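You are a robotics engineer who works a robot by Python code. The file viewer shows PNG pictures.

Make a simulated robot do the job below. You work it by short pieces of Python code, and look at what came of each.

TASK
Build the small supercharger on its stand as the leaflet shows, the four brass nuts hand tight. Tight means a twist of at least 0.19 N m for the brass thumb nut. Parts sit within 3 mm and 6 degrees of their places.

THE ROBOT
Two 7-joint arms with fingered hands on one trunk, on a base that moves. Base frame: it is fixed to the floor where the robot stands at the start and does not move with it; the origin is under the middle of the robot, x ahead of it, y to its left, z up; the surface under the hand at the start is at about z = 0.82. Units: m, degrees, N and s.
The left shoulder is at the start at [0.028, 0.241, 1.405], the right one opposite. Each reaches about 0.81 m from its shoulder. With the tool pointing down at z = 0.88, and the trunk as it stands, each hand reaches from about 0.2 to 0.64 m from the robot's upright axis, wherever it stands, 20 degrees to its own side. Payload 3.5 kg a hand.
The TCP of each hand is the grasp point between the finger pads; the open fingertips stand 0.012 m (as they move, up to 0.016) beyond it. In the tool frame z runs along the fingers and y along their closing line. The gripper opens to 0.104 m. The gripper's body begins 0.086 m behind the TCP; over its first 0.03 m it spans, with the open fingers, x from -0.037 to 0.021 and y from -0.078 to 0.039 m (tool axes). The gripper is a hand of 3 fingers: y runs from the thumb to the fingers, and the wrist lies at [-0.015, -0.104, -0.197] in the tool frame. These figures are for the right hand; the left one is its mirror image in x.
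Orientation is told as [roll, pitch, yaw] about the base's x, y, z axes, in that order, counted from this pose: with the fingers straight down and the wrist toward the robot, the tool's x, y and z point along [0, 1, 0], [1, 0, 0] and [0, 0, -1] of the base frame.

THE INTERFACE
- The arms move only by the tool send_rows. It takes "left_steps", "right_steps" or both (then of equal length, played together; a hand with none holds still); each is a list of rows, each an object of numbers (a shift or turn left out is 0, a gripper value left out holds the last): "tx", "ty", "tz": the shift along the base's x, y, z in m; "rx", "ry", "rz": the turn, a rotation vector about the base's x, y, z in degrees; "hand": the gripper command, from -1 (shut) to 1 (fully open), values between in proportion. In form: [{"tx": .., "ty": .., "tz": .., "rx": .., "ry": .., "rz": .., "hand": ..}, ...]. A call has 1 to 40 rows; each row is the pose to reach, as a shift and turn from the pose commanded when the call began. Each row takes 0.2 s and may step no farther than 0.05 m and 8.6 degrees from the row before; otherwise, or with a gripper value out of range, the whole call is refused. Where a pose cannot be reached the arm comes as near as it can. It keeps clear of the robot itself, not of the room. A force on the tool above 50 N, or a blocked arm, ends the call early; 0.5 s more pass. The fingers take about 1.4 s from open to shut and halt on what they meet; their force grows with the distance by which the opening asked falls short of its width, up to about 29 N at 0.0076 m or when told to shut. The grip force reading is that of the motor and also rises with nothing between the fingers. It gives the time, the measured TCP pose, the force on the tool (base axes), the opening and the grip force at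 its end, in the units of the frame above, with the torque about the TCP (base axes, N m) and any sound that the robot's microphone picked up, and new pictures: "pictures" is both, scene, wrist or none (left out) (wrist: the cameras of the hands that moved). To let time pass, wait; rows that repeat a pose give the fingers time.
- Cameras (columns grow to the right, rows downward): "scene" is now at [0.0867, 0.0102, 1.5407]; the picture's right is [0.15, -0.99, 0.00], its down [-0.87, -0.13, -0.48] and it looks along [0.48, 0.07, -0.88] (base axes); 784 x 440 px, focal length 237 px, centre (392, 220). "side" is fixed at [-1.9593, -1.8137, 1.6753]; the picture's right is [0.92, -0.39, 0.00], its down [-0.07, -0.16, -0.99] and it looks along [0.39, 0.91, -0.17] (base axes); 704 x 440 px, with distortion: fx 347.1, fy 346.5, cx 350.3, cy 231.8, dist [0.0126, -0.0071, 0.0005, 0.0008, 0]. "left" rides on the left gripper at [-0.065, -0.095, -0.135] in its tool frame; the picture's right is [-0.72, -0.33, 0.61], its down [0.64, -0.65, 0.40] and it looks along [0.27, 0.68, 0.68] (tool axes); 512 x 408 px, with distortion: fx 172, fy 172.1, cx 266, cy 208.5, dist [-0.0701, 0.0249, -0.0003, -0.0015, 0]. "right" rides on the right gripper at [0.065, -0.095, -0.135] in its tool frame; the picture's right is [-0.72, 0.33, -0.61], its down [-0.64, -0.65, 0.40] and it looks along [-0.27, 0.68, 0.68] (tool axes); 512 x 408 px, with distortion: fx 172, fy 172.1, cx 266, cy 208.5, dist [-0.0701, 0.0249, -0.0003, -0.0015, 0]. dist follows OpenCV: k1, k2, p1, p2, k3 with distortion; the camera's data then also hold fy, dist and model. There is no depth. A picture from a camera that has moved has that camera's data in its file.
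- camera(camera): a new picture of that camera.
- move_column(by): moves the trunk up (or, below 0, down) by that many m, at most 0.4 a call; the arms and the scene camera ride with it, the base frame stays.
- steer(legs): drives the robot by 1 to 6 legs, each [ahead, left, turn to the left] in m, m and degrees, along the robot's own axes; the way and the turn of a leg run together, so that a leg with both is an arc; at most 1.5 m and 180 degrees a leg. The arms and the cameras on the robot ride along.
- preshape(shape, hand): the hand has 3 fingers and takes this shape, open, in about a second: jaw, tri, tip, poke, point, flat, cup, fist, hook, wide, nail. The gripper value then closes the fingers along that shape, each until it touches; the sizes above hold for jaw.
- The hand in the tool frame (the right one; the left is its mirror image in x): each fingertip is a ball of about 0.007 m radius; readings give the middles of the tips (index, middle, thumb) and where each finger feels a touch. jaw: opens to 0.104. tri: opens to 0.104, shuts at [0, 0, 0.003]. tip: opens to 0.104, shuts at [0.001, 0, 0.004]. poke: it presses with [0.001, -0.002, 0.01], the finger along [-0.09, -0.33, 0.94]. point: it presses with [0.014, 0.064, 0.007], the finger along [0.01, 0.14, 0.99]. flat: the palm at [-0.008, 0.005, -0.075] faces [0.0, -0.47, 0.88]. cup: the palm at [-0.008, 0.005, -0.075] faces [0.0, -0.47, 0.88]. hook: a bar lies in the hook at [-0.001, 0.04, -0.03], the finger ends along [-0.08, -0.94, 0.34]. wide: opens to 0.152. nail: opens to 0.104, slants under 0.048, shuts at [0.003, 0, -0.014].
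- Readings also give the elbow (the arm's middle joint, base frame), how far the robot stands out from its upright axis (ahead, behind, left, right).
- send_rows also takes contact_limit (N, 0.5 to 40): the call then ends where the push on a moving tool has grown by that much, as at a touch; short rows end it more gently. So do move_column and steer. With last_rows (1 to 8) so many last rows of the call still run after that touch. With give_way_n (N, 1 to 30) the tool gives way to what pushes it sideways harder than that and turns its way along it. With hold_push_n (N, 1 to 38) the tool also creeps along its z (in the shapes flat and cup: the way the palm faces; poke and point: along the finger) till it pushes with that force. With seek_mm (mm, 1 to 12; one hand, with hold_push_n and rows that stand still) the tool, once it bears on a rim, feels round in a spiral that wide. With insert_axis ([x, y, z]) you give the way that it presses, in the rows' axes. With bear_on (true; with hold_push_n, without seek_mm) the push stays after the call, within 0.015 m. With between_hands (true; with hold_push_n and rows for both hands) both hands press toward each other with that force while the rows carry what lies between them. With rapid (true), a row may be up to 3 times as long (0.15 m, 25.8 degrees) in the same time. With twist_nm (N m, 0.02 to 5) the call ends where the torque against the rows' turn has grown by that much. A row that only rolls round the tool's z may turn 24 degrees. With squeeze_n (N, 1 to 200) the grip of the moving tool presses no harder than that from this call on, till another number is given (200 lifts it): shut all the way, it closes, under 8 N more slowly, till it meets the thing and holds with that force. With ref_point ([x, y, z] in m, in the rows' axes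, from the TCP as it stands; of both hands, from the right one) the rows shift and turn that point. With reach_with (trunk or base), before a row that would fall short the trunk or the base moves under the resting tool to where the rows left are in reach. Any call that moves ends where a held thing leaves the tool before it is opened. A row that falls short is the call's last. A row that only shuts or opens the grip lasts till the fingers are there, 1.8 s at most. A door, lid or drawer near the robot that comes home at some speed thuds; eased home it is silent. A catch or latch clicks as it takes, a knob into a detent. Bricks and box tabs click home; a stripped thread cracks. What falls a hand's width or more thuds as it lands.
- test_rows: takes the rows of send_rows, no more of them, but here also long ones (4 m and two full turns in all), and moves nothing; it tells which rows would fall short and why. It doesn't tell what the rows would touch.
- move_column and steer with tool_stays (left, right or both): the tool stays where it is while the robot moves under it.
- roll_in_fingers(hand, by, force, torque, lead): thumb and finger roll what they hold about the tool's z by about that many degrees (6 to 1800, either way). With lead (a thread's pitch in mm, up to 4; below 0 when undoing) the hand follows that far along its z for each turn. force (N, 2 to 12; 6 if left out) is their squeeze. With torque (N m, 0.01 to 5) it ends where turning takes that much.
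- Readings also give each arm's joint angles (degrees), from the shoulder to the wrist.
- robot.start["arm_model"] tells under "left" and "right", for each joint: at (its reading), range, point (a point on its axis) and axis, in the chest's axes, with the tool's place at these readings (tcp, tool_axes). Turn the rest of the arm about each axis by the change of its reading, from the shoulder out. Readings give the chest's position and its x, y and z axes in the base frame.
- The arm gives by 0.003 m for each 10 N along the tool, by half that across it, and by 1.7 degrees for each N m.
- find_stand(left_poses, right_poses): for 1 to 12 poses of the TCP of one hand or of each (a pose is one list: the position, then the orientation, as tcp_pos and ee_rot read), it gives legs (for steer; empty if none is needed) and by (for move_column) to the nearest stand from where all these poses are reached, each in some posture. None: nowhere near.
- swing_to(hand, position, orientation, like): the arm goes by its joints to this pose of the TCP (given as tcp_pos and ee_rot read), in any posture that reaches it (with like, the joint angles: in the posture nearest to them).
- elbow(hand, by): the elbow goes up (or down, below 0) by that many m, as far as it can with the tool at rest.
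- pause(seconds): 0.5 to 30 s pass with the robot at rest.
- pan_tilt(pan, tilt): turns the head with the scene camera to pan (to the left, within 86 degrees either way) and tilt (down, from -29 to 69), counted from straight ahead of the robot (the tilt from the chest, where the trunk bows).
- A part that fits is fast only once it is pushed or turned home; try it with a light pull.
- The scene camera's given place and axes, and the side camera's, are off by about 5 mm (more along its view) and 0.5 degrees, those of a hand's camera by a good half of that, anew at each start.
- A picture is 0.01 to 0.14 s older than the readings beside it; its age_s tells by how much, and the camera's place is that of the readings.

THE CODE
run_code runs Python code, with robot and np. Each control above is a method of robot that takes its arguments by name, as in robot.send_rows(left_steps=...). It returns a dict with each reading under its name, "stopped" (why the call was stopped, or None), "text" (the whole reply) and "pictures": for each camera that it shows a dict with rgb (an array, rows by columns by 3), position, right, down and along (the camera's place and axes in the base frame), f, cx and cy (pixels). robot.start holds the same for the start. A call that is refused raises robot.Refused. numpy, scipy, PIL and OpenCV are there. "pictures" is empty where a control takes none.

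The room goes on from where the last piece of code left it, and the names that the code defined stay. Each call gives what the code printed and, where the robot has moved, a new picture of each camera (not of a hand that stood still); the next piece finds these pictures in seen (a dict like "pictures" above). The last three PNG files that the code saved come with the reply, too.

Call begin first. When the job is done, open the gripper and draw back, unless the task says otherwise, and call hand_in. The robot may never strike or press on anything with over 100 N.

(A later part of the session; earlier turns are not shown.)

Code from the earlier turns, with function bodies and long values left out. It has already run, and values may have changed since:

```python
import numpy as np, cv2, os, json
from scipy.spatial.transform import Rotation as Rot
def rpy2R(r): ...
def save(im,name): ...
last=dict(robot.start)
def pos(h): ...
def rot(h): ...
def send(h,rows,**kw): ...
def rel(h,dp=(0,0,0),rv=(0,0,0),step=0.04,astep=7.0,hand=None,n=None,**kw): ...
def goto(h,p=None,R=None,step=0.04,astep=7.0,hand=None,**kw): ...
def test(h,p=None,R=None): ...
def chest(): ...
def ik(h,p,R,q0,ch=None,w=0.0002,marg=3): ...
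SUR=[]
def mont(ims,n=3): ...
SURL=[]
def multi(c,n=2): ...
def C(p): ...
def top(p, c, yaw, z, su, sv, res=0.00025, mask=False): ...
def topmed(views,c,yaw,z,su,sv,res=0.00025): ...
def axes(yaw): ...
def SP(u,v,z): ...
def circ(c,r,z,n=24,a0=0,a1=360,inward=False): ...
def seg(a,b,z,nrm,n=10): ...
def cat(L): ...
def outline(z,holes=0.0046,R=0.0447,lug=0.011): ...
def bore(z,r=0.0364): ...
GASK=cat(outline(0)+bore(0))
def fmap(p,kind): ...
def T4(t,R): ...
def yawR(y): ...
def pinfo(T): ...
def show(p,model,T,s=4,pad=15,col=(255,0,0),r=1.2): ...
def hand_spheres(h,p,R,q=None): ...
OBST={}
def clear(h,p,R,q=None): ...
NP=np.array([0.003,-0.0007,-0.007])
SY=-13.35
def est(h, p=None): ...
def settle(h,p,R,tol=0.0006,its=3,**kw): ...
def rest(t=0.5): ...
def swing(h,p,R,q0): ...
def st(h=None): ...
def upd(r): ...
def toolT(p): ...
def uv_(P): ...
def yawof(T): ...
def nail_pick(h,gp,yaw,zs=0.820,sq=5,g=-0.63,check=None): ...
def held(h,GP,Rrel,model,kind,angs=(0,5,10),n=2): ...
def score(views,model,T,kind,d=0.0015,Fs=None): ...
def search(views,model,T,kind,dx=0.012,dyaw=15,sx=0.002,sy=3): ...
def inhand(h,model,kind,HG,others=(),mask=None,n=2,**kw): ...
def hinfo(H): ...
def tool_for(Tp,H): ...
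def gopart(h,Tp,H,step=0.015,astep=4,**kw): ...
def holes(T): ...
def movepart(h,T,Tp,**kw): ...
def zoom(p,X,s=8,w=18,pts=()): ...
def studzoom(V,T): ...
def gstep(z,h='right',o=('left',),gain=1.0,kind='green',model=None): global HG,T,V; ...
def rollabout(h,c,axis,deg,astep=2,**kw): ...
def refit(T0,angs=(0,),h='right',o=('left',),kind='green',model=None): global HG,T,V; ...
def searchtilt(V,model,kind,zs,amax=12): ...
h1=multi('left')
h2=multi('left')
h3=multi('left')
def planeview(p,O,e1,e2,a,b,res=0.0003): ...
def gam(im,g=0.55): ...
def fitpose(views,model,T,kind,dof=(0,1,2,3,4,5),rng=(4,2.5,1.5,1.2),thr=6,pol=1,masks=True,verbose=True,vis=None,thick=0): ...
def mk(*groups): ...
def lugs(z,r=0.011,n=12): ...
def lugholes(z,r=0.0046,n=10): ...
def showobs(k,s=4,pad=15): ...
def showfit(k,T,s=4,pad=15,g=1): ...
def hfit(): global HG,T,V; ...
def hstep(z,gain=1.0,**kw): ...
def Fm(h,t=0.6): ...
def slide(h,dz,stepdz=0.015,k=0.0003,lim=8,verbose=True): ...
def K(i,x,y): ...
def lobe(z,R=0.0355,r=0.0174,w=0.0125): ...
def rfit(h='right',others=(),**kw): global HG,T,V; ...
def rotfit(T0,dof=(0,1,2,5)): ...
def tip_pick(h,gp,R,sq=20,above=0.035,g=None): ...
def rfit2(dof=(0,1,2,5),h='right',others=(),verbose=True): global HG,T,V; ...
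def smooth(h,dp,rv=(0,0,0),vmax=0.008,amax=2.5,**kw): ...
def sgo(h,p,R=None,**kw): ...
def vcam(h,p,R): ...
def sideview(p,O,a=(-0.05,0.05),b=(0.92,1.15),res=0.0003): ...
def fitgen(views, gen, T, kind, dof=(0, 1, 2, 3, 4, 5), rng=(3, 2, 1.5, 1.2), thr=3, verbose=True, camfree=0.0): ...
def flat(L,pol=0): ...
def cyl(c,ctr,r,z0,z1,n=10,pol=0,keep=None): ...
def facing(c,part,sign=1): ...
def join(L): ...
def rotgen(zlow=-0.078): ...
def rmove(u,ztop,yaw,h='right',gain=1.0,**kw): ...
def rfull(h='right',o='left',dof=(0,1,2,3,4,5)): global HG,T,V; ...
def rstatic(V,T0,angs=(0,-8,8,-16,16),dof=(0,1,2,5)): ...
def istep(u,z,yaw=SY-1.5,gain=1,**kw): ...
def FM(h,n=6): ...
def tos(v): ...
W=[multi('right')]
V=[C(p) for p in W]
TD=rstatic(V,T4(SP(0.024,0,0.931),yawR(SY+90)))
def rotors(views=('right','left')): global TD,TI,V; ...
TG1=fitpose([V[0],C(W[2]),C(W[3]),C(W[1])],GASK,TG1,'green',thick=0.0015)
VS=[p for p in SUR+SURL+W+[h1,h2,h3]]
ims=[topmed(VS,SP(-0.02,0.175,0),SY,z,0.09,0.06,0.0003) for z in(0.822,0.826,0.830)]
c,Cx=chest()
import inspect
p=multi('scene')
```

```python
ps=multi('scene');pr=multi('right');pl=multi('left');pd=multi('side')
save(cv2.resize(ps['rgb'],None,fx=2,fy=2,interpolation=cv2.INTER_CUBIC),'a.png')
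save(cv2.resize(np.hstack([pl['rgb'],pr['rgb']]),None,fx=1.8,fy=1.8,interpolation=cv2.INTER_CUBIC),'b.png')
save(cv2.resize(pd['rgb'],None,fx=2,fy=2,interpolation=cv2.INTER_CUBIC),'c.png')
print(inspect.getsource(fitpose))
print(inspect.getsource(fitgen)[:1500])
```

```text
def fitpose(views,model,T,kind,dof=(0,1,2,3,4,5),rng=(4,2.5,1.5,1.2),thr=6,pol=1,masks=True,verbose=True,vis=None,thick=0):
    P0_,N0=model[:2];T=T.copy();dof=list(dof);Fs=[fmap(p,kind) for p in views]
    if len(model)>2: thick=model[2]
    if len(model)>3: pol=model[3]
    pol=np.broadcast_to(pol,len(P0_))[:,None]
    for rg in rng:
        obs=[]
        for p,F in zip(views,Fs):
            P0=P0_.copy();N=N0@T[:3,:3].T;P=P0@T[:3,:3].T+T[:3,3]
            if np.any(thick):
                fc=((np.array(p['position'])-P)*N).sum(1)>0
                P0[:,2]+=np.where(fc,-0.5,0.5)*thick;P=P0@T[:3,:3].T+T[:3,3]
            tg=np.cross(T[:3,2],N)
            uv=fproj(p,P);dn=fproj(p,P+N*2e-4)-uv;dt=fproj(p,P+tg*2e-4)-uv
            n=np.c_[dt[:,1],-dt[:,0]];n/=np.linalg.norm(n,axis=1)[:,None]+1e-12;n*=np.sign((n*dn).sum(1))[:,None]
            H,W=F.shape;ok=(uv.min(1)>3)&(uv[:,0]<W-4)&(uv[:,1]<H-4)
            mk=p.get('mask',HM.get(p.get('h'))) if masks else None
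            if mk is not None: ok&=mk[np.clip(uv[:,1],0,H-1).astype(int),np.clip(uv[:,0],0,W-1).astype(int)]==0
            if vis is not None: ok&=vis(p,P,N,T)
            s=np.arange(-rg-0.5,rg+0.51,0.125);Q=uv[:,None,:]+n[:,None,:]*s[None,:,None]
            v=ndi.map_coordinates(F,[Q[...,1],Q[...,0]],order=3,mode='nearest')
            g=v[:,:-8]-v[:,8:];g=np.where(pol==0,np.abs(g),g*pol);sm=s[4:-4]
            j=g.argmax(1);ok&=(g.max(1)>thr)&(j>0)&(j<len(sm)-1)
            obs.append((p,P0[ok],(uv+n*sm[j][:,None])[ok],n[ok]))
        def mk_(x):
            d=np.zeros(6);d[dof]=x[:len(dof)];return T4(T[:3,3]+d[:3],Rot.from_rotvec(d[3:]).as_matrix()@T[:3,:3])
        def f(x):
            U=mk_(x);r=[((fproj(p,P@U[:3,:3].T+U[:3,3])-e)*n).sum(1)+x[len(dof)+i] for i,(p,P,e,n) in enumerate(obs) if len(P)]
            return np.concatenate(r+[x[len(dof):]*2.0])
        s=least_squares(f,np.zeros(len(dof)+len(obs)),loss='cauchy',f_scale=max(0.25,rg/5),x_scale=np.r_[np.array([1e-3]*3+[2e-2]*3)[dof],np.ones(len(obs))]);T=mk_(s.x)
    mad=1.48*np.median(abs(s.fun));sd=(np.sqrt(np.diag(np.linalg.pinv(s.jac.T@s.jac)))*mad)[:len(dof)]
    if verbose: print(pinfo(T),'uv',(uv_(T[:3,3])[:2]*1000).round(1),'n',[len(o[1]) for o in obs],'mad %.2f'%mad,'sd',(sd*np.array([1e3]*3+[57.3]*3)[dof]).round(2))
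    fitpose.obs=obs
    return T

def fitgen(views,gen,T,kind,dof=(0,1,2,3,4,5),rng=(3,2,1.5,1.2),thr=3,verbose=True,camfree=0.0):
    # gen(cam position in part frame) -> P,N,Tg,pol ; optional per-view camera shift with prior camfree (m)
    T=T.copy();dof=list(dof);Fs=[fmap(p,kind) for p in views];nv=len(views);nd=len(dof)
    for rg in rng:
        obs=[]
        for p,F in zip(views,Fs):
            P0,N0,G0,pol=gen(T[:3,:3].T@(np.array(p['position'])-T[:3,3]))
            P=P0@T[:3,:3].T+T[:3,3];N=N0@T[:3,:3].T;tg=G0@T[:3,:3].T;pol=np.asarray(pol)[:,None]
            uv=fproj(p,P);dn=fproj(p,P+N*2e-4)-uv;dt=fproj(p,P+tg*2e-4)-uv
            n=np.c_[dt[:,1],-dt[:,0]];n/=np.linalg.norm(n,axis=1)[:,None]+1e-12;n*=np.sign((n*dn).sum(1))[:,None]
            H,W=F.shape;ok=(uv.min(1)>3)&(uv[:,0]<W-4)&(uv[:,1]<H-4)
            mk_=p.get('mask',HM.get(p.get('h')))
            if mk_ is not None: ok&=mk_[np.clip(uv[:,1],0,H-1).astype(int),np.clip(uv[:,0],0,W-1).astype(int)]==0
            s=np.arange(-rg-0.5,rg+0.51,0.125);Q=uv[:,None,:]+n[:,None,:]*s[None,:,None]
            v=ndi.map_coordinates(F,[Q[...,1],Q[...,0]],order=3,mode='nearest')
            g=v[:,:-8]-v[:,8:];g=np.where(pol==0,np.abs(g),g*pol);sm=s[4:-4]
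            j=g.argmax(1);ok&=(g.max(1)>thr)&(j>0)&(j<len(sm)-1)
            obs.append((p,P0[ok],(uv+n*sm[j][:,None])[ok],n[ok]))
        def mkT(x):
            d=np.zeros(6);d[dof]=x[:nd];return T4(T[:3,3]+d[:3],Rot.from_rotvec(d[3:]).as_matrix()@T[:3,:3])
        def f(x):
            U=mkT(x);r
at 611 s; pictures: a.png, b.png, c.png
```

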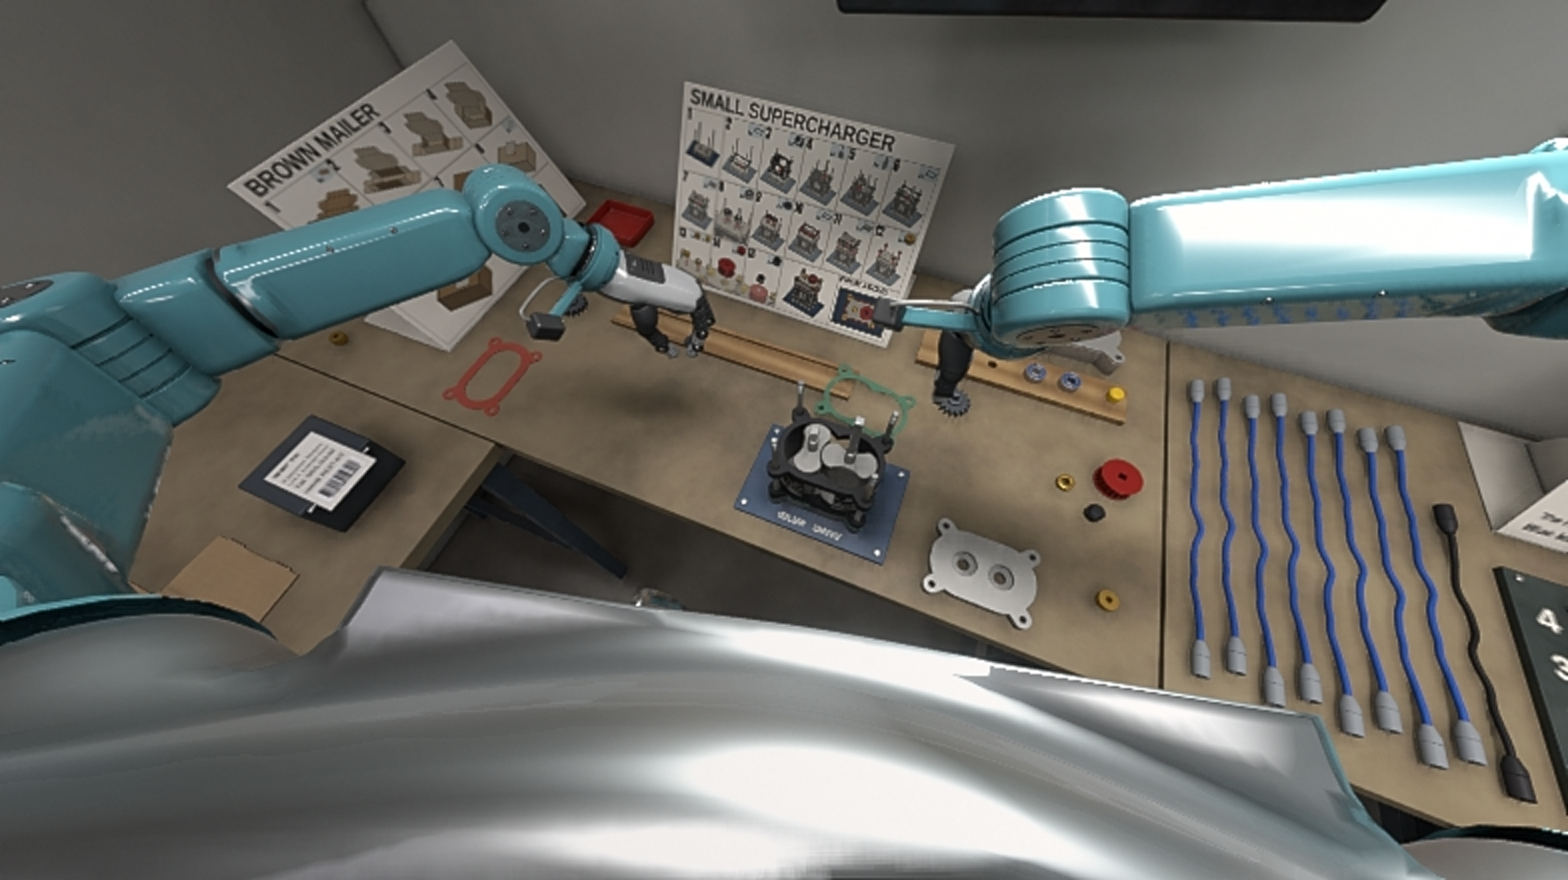

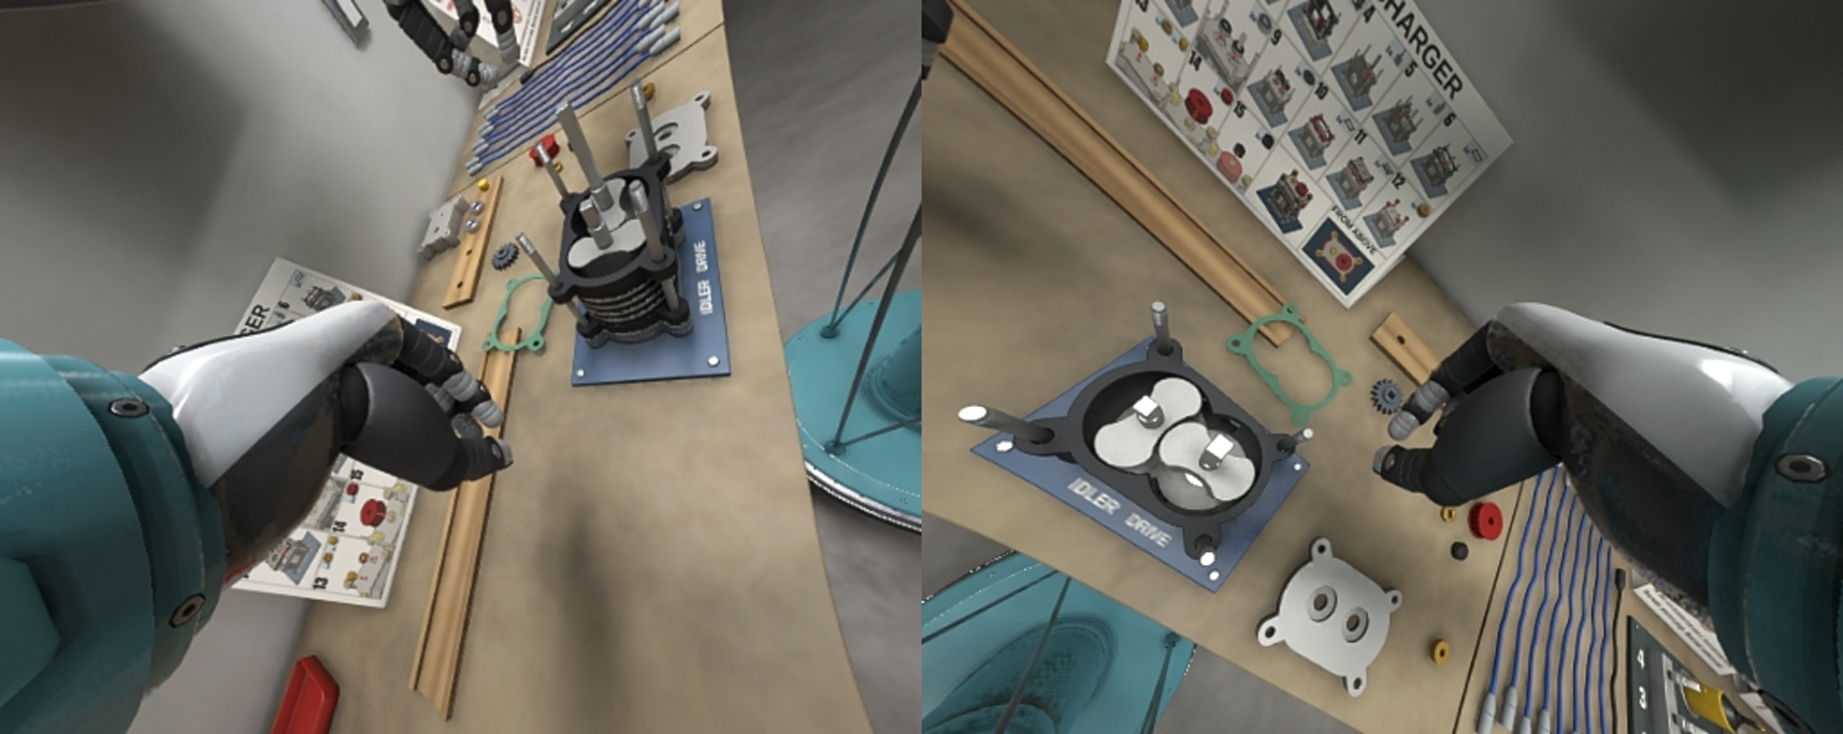

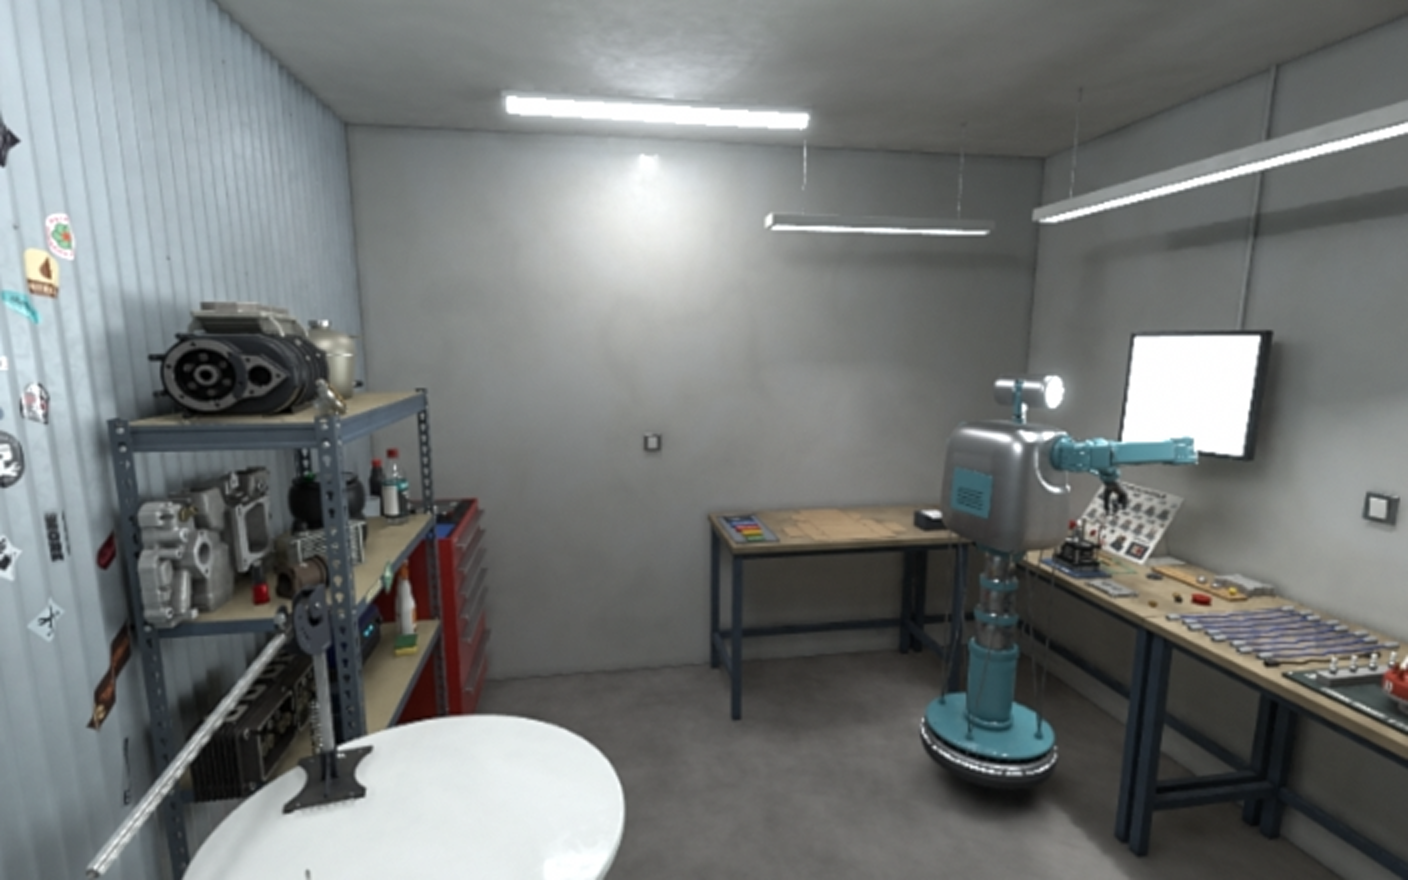

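```python
print(pinfo(TG1))
GP=np.array([0.0645,0,0])
gp=TG1[:3,3]+TG1[:3,:3]@GP;print(gp,uv_(gp))
ch=chest()
print(ch)
for h,p,y in (('right',np.r_[gp[:2],0.83],69.3),('right',SP(-0.105,0.185,0.85),76.6),('left',SP(-0.17,0.185,0.83),SY),('left',SP(0,0,1.04),SY),('left',SP(0,0,0.95),SY)):
    for dz in (0,-0.06,-0.12,-0.18):
        try:
            c2=(np.array(ch[0])+[0,0,dz],ch[1])
            q,e=ik(h,p,rpy2R([0,0,y]),last[h+'_joint angles'],ch=c2);print(h,dz,np.round(q),e)
        except Exception as ex: print(ex)
```

```text
pos [ 0.5215 -0.0612  0.8274] yaw -20.73 tilt(x,y) -2.41 -3.42
[ 0.4988 -0.1214  0.8228] [0.0772 0.1469 0.8228]
(array([ 0.0198, -0.0003,  1.3173]), array([[ 0.9985,  0.    ,  0.0555],
       [ 0.    ,  1.    , -0.0001],
       [-0.0555,  0.0001,  0.9985]]))
right 0 [ 60.  29. -91.  64. 102. -33. -52.] 4.7182931914932355e-06
right -0.06 [  76.   33. -107.   76.  109.  -29.  -43.] 2.2893359764583348e-05
right -0.12 [  83.   37. -107.   85.  105.  -33.  -34.] 2.0403147860186562e-05
right -0.18 [  97.   38. -117.   90.  114.  -32.  -33.] 2.4445480728399055e-05
right 0 [  66.  -12. -100.   11.  129.  -40.  -76.] 0.028260815776805098
right -0.06 [  73.  -13. -108.   11.  137.  -48.  -72.] 0.010321489683320249
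right -0.12 [ 75.  -7. -81.  25. 104. -55. -58.] 1.49666515430241e-05
right -0.18 [ 81.  -0. -83.  39. 103. -57. -46.] 8.13394892455977e-06
left 0 [ 52.  14. -68.  52.  31. -40.  35.] 8.127663601919277e-07
left -0.06 [ 54.  19. -67.  66.  32. -51.  37.] 8.04682568221258e-07
left -0.12 [ 60.  23. -69.  76.  36. -59.  40.] 8.808902342175725e-07
left -0.18 [ 67.  26. -69.  82.  42. -65.  42.] 1.0261612536297181e-06
left 0 [  60.   16.  -77.  123.   26. -103.   75.] 6.644212425309456e-06
left -0.06 [  75.   16.  -79.  125.   41. -104.   83.] 7.22753770955379e-06
left -0.12 [  88.   15.  -77.  125.   54. -104.   87.] 8.171000117038845e-06
left -0.18 [  97.   15.  -72.  122.   65. -105.   86.] 1.0448739557506821e-06
left 0 [ 42.  16. -75. 115.   9. -92.  66.] 5.0559095210440765e-06
left -0.06 [ 61.  17. -83. 121.  24. -97.  79.] 1.228050291055174e-05
left -0.12 [ 75.  17. -85. 124.  38. -99.  86.] 1.5410566453435424e-05
left -0.18 [  86.   16.  -81.  125.   50. -101.   88.] 8.904516123742606e-06
at 611 s; pictures: none, as the robot has not moved
```

```python
goto('left',[0.47,0.29,1.0],[0,0,-60],step=0.03)
goto('right',SP(0.16,0.13,1.03),[0,0,20],step=0.03)
goto('right',SP(0.12,0.15,0.97),[0,0,69.3],step=0.03);st()
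r=upd(robot.move_column(by=-0.12,tool_stays='both'));print(r['text'][:300]);st()
print(last['chest position'],last['right_elbow'],last['left_elbow'])
upd(robot.preshape(shape='nail',hand='right'))
print(clear('right',pos('right'),rot('right'),np.array(last['right_joint angles'])))
for p,y in ((np.r_[gp[:2],0.83],69.3),(SP(0.03,0.17,0.85),72),(SP(-0.03,0.185,0.85),76),(SP(-0.105,0.185,0.85),76.6)):
    print(clear('right',p,[0,0,y]))
print(test('right',np.r_[gp[:2],0.83],[0,0,69.3])[:400])
```

```text
goto err [-0.0053  0.0001  0.0029] [ 0.3 -0.2  0.4]
left [0.4753, 0.2896, 0.9972] [-0.2, 0.0, -60.4] F [0.3, -0.9, 1.1] Fm None M [0.03, 0.01, 0.01] w 0.007 g 0.1 touch None q [62, 63, -69, 94, 99, -53, -40] stop None
right [0.4899, -0.1635, 0.9699] [0.0, -0.1, 69.7] F [-0.1, -0.3, -1.2] Fm None M [0.0, 0.02, -0.02] w 0.0103 g 0.0 touch None q [89, 45, -111, 90, 111, -34, -39] stop None
time: 618.5
left_tcp_pos: [0.4749, 0.2898, 0.9991]
left_ee_rot: [-0.2, 0.0, -60.4]
left_wrist_force: [0.0, -0.4, -0.3]
left_moment: [-0.04, 0.0, 0.02]
left_width: 0.007
left_finger_force: 0.0
left_shape: jaw
left_fingertips: [[-0.0061, 0.0113, 0.004], [0.0108, 0.0109, 0.0042], [0.0001, -0.0114, 0.00
left [0.4749, 0.2898, 0.9991] [-0.2, 0.0, -60.4] F [0.0, -0.4, -0.3] Fm None M [-0.04, 0.0, 0.02] w 0.007 g 0.0 touch None q [76, 70, -61, 106, 102, -67, -29] stop None
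right [0.4901, -0.1639, 0.9702] [-0.1, -0.1, 69.6] F [0.2, 0.2, -1.3] Fm None M [0.01, 0.02, 0.0] w 0.0103 g 0.0 touch None q [109, 52, -108, 105, 110, -44, -26] stop None
[0.0515, 0.0016, 1.1899] [0.2734, -0.4617, 1.2166] [0.1888, 0.5188, 1.1519]
{'studs': (0.098, 2), 'leaf': (0.191, 2), 'drive': (0.148, 2)}
{'studs': (0.081, 4), 'leaf': (0.12, 2), 'drive': (0.129, 4)}
{'studs': (0.061, 9), 'leaf': (0.103, 0), 'drive': (0.115, 9)}
{'studs': (0.052, 9), 'leaf': (0.092, 0), 'drive': (0.102, 9)}
{'studs': (0.069, 9), 'leaf': (0.093, 1), 'drive': (0.098, 9)}
every row is in reach
right fingertips at the last pose, as now bent (base frame): [[0.518, -0.067, 0.828], [0.505, -0.128, 0.878], [0.478, -0.174, 0.829]]
at 619 s; pictures: scene, right, left, side
```

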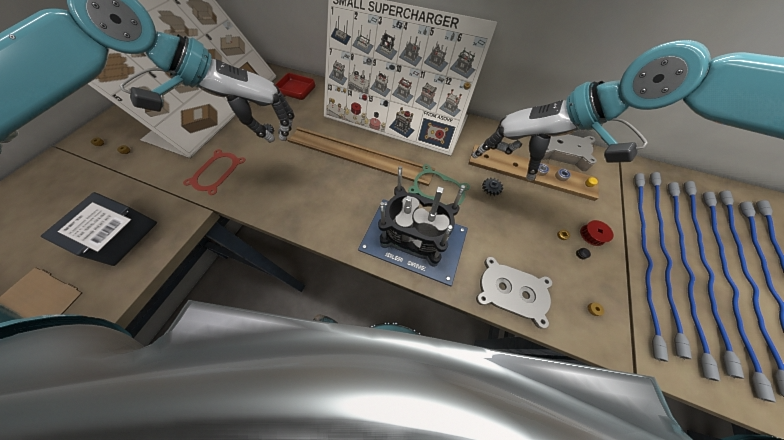

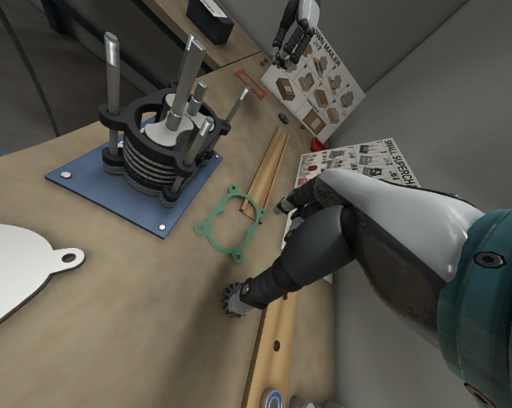

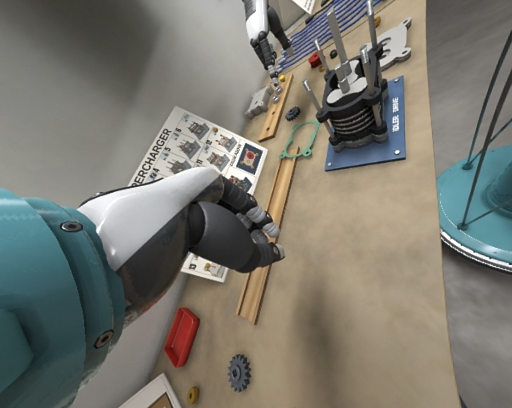

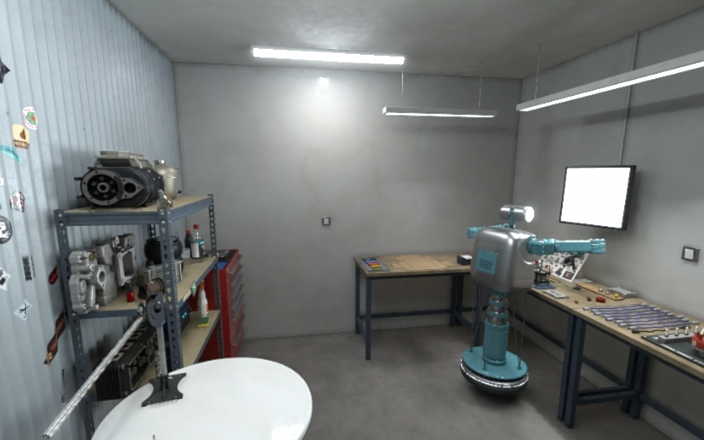

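```python
send('right',[{'hand':-0.63}])
goto('right',np.r_[gp[:2]+[-0.01,-0.025],0.875],[0,0,69.3],step=0.025)
p1=multi('right',3);p2=multi('left',2)
T=fitpose([C(p1)],GASK,TG1,'green',thick=0.0015)
T=fitpose([C(p1),C(p2)],GASK,T,'green',thick=0.0015)
save(mont([showfit(0,T),showfit(1,T)],2),'a.png');st('right')
```

```text
goto err [ 0.0032 -0.0016 -0.0022] [ 0.1 -0.1  0. ]
pos [ 0.5264 -0.0556  0.8193] yaw -20.75 tilt(x,y) -3.77 -6.00 uv [  6.8 158.6] n [114] mad 0.26 sd [0.73 1.2  1.47 0.5  0.39 0.16]
pos [ 0.5225 -0.0614  0.8266] yaw -20.89 tilt(x,y) -2.42 -3.48 uv [ 13.4 156.1] n [113, 156] mad 0.32 sd [0.13 0.14 0.15 0.16 0.24 0.17]
right [0.4856, -0.1448, 0.8772] [0.1, 0.1, 69.3] F [-0.1, -0.1, 0.7] Fm None M [-0.01, -0.01, -0.03] w 0.0199 g 0.0 touch None q [99, 47, -113, 102, 101, -33, -24] stop None
at 623 s; pictures: scene, right, side, a.png
```

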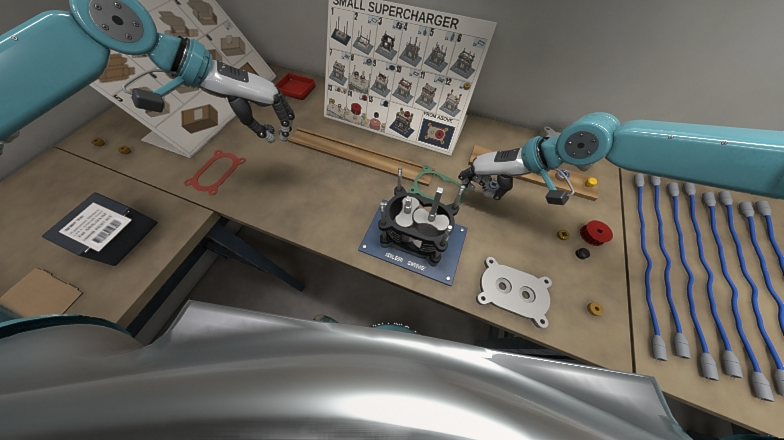

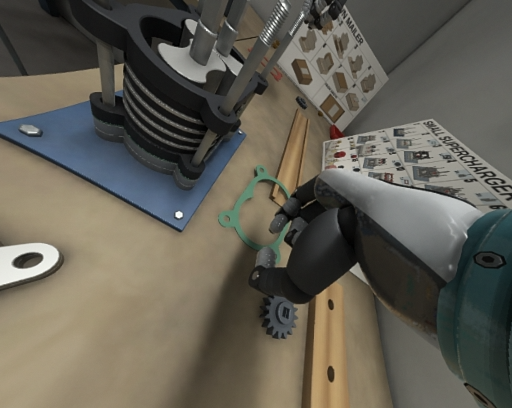

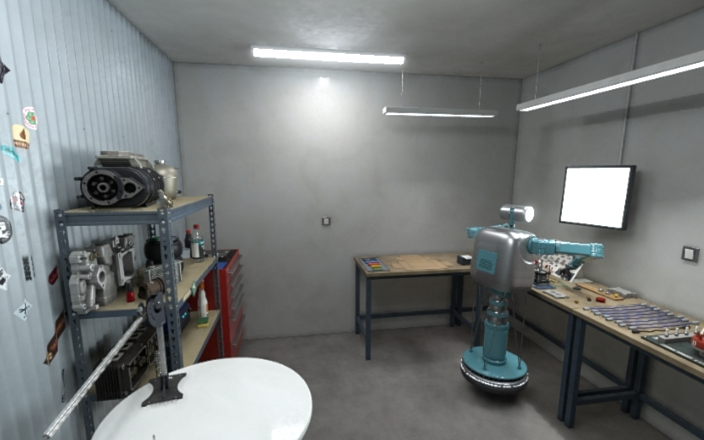

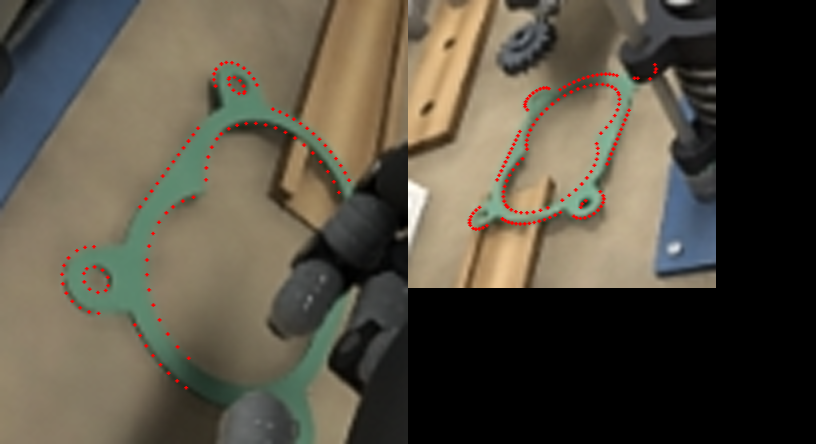

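```python
TG1=T.copy();TG1[:3,3]=[0.5221,-0.0613,0.827]
gp=TG1[:3,3]+TG1[:3,:3]@GP
nail_pick('right',gp,yawof(TG1)+90,sq=8)
w=last['right_width'];print('width',w)
rel('right',[0,0,0.02],step=0.006)
pa=multi('right',1);pb=multi('left',1);st('right')
if last['right_width']>0.002 or True:
    R1=rpy2R([0,0,SY+90]);tg=SP(-0.17+0.0645,0.185,0.832)-R1@NP
    sgo('right',tg+[0,0,0.007],R1,vmax=0.012)
    pc=multi('right',1);pe=multi('left',1)
    st('right');print(tg)
    save(mont([zoom(C(pa),TG1[:3,3],4,70),zoom(C(pb),TG1[:3,3],4,70),zoom(C(pc),SP(-0.17,0.185,0.83),4,70),zoom(C(pe),SP(-0.17,0.185,0.83),4,70)],2),'a.png')
```

```text
settle [ 0.0001 -0.0008 -0.0011]
right [0.5025, -0.1215, 0.8129] [0.0, 0.1, 68.8] F [-0.7, 0.9, 4.7] Fm [-0.66, 0.63, 3.43] M [0.06, 0.01, 0.01] w 0.0189 g 0.1 touch [[0.0055, 0.0118, -0.0061], None, None] q [91, 39, -114, 92, 100, -27, -26] stop None
right [0.5037, -0.1215, 0.8141] [-0.1, 0.2, 68.8] F [0.2, -0.6, 3.1] Fm [0.07, 0.08, 2.43] M [0.03, -0.01, 0.0] w 0.0011 g 5.2 touch [[0.0029, 0.0034, -0.007], None, [0.0048, -0.0069, -0.0083]] q [91, 39, -114, 92, 100, -27, -26] stop None
[[0.005, 0.0054, -0.0133], [-0.0089, -0.0038, -0.0541], [0.0032, -0.0124, -0.0145]]
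width 0.0011
>> stopped in row 4 (right hand): the held thing left the tool; the commanded pose is now the measured one
STOPPED: stopped in row 4 (right hand): the held thing left the tool; the commanded pose is now the measured one
right [0.5027, -0.1237, 0.8226] [0.0, 0.2, 68.8] F [-0.3, -0.7, 1.2] Fm None M [-0.02, 0.06, -0.02] w 0.0001 g 7.9 touch None q [92, 40, -113, 93, 99, -28, -25] stop stopped in row 4 (right hand): the held thing left the tool; the commanded pose is now the measured one
right [0.5809, 0.0495, 0.8313] [-0.5, 0.2, 76.8] F [0.1, -0.2, 0.5] Fm None M [0.0, -0.03, 0.03] w 0.0001 g 8.0 touch None q [84, 3, -99, 47, 112, -44, -45] stop None
[0.5812 0.0476 0.825 ]
at 638 s; pictures: scene, right, side, a.png
```

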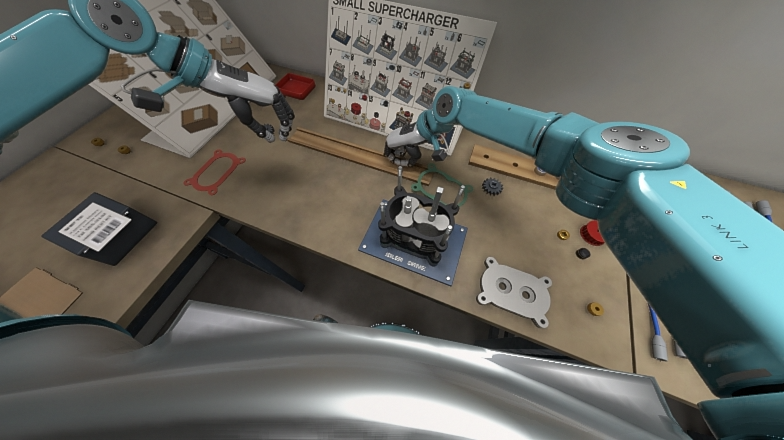

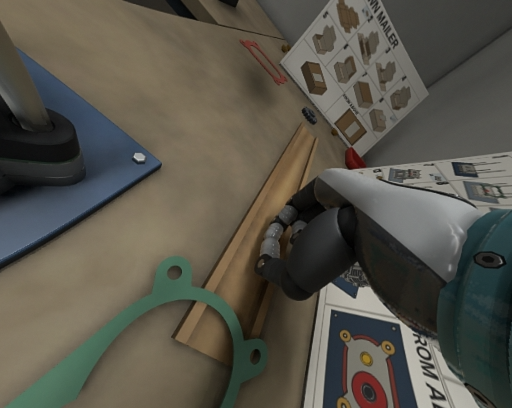

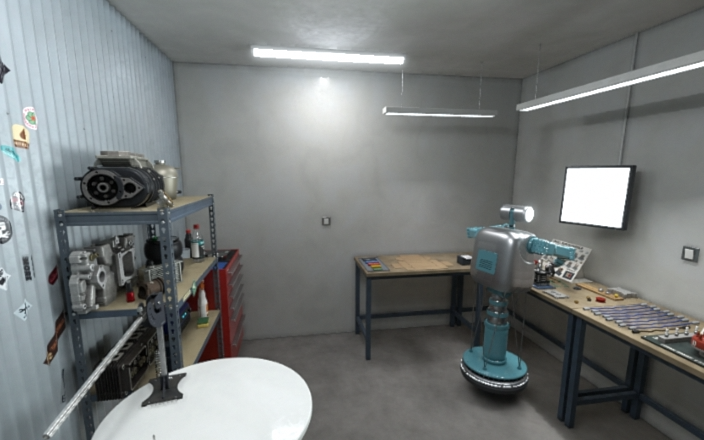

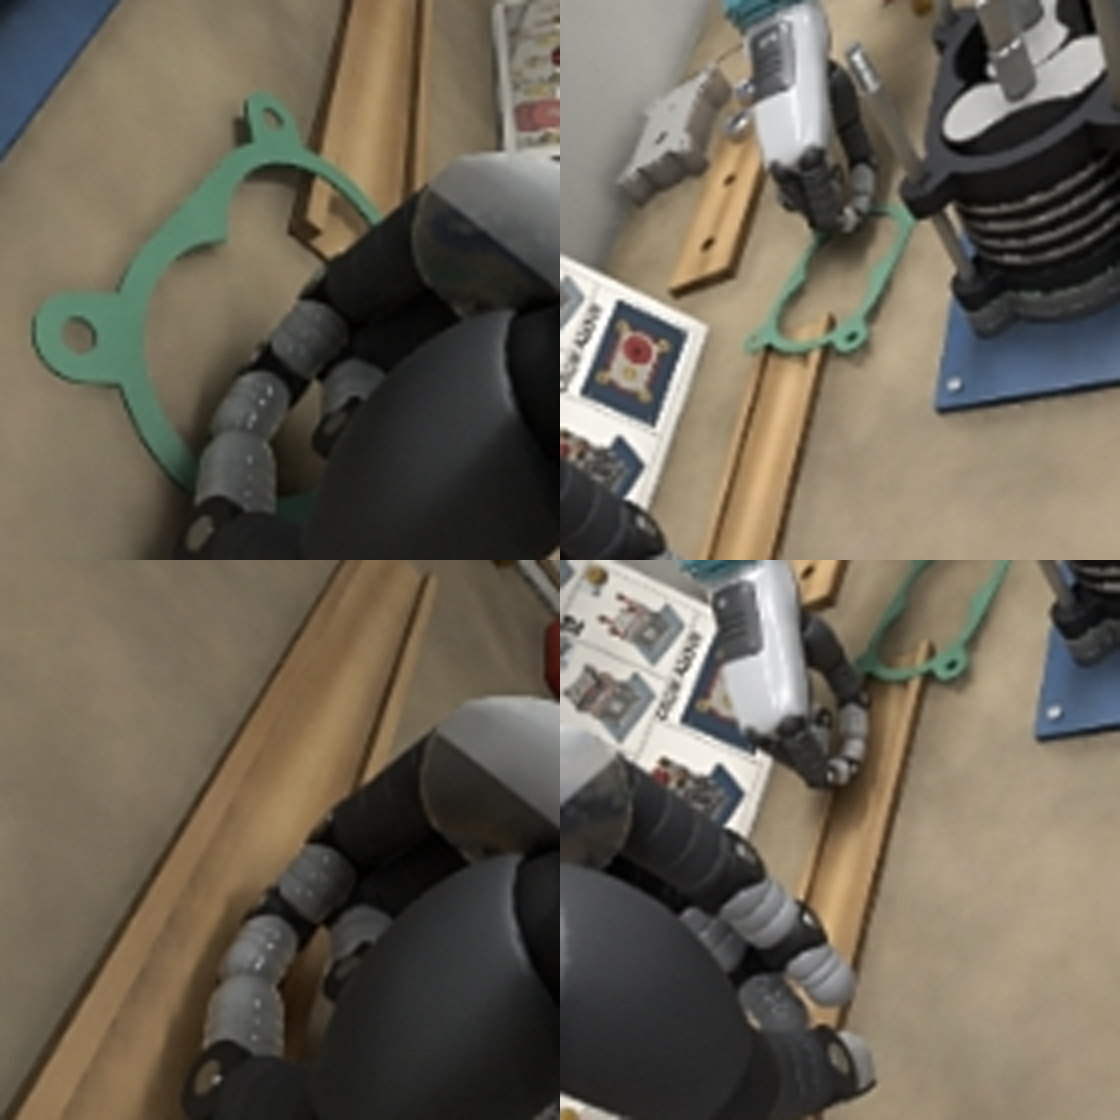

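```python
rel('right',[0,0,0.04],step=0.02)
for g in (-0.85,-0.75,-0.63):
    send('right',[{'hand':g}]);rest(0.5);print(g,last['right_width'],last['right_fingertips'])
goto('right',np.r_[gp[:2]+[-0.01,-0.025],0.875],[0,0,69.3],step=0.025)
p1=multi('right',3);p2=multi('left',2)
T=fitpose([C(p1),C(p2)],GASK,TG1,'green',thick=0.0015)
T=fitpose([C(p1),C(p2)],GASK,T,'green',thick=0.0015)
save(mont([showfit(0,T),showfit(1,T)],2),'a.png');st('right')
save(mont([zoom(C(pc),pc['tcp'][0]+pc['tcp'][1]@NP,12,30),zoom(C(pe),pc['tcp'][0]+pc['tcp'][1]@NP,16,22)],2),'b.png')
```

```text
-0.85 0.0081 [[0.0022, 0.0111, -0.0124], [-0.0086, -0.0042, -0.0473], [0.0039, -0.0129, -0.0151]]
-0.75 0.0124 [[0.0021, 0.014, -0.0125], [-0.0086, -0.0042, -0.0473], [0.0026, -0.0139, -0.0148]]
-0.63 0.0198 [[0.0027, 0.0166, -0.0142], [-0.0086, -0.0042, -0.0473], [0.0023, -0.0173, -0.0148]]
goto err [-0.001  -0.0022  0.0018] [-0.3 -0.2  0.1]
pos [ 0.5254 -0.0694  0.8264] yaw -26.82 tilt(x,y) -2.57 -3.33 uv [ 20.5 160.7] n [111, 155] mad 0.35 sd [0.17 0.15 0.16 0.16 0.25 0.18]
pos [ 0.5254 -0.0694  0.8264] yaw -26.80 tilt(x,y) -2.53 -3.36 uv [ 20.5 160.7] n [111, 156] mad 0.35 sd [0.17 0.15 0.16 0.16 0.26 0.18]
right [0.4902, -0.1442, 0.8732] [0.3, -0.2, 69.2] F [0.3, 1.6, 0.0] Fm None M [-0.01, 0.03, 0.02] w 0.0198 g 0.1 touch None q [97, 47, -111, 101, 101, -33, -25] stop None
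at 645 s; pictures: scene, right, side, a.png, b.png
```

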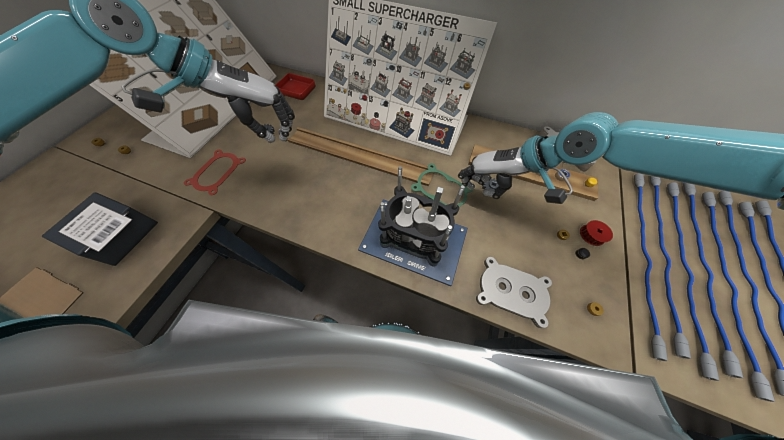

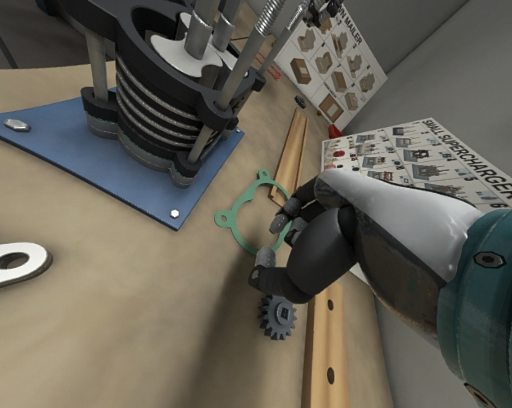

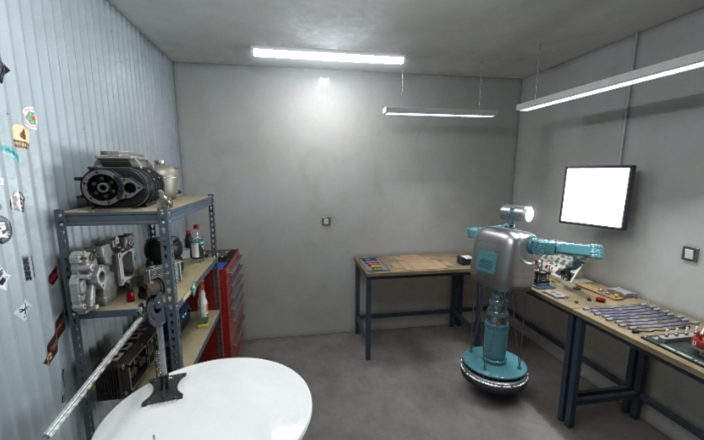

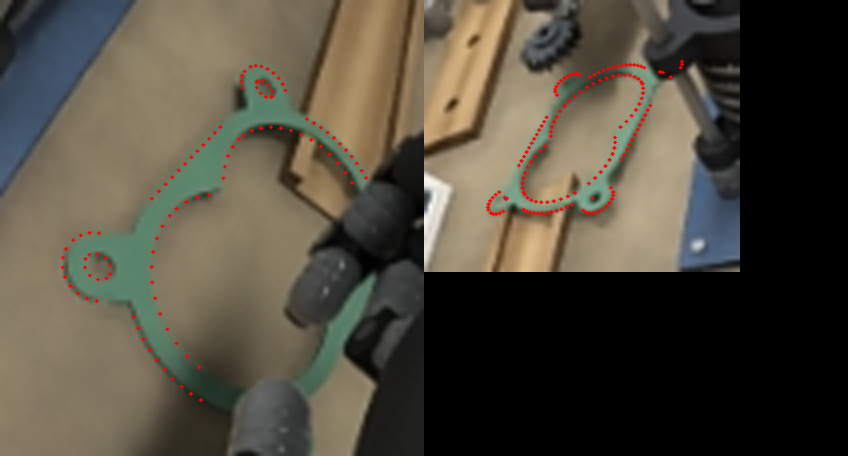

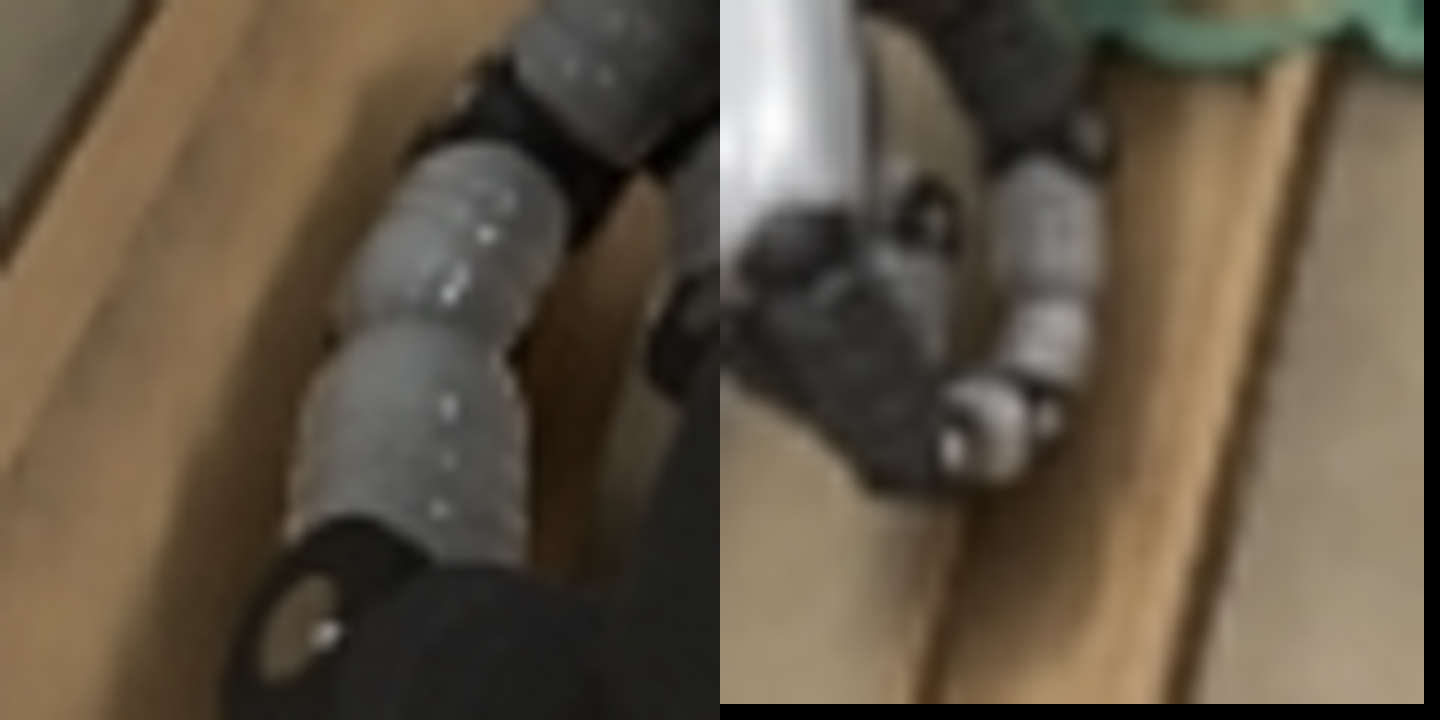

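```python
TG1=T.copy()
def nail_pick2(h,gp,yaw,zs=0.820,sq=5,g=-0.63,tilt=4,push=3):
    R=rpy2R([0,0,yaw])@Rot.from_euler('x',-tilt,degrees=True).as_matrix();n=NP*[1 if h=='right' else -1,1,1];tg=np.r_[gp[:2],zs]-R@n
    send(h,[{'hand':g}])
    goto(h,tg+[0,0,0.03],R,step=0.025)
    settle(h,tg+[0,0,0.012],R,tol=0.001,its=2);e=settle(h,tg+[0,0,0.004],R,its=3);print('settle',e[0])
    for i in range(3):
        send(h,[{}]*6,hold_push_n=push)
        if last[h+'_mean force'][2]>0.6*push: break
    st(h);print(last[h+'_fingertips']);p=multi(h,1)
    send(h,[{'hand':-1}]*4,hold_push_n=push,squeeze_n=sq);st(h);print(last[h+'_fingertips'])
    return p
gp=TG1[:3,3]+TG1[:3,:3]@GP;print(gp)
p0=nail_pick2('right',gp,yawof(TG1)+90,sq=8)
pa=multi('right',1);pb=multi('left',1)
save(mont([zoom(C(p0),gp,8,40),zoom(C(pa),gp,8,40),zoom(C(pb),gp,12,26)],3),'a.png')
```

```text
[ 0.4964 -0.1268  0.8217]
goto err [0.0031 0.0011 0.0004] [-0.1 -0.2 -0. ]
settle [ 0.0002  0.0012 -0.0004]
right [0.5006, -0.1257, 0.8141] [-0.1, -3.5, 63.2] F [-1.0, 0.1, 1.9] Fm [-0.63, -0.6, 3.03] M [0.0, 0.0, 0.03] w 0.0198 g 0.1 touch [None, None, [0.0014, -0.0183, -0.0072]] q [92, 42, -116, 96, 91, -20, -14] stop None
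[[0.0027, 0.0166, -0.0142], [-0.0086, -0.0042, -0.0473], [0.0023, -0.0173, -0.0148]]
right [0.5012, -0.125, 0.8121] [-0.1, -3.7, 63.2] F [-0.8, -1.2, 3.4] Fm [-0.41, -0.18, 2.19] M [-0.02, 0.01, 0.01] w 0.0028 g 4.9 touch [[0.0031, 0.0008, -0.008], None, [0.0041, -0.0079, -0.009]] q [92, 42, -116, 96, 91, -20, -14] stop None
[[0.0033, 0.0054, -0.0141], [-0.0076, -0.0042, -0.0544], [0.0034, -0.0124, -0.016]]
at 654 s; pictures: scene, right, side, a.png
```

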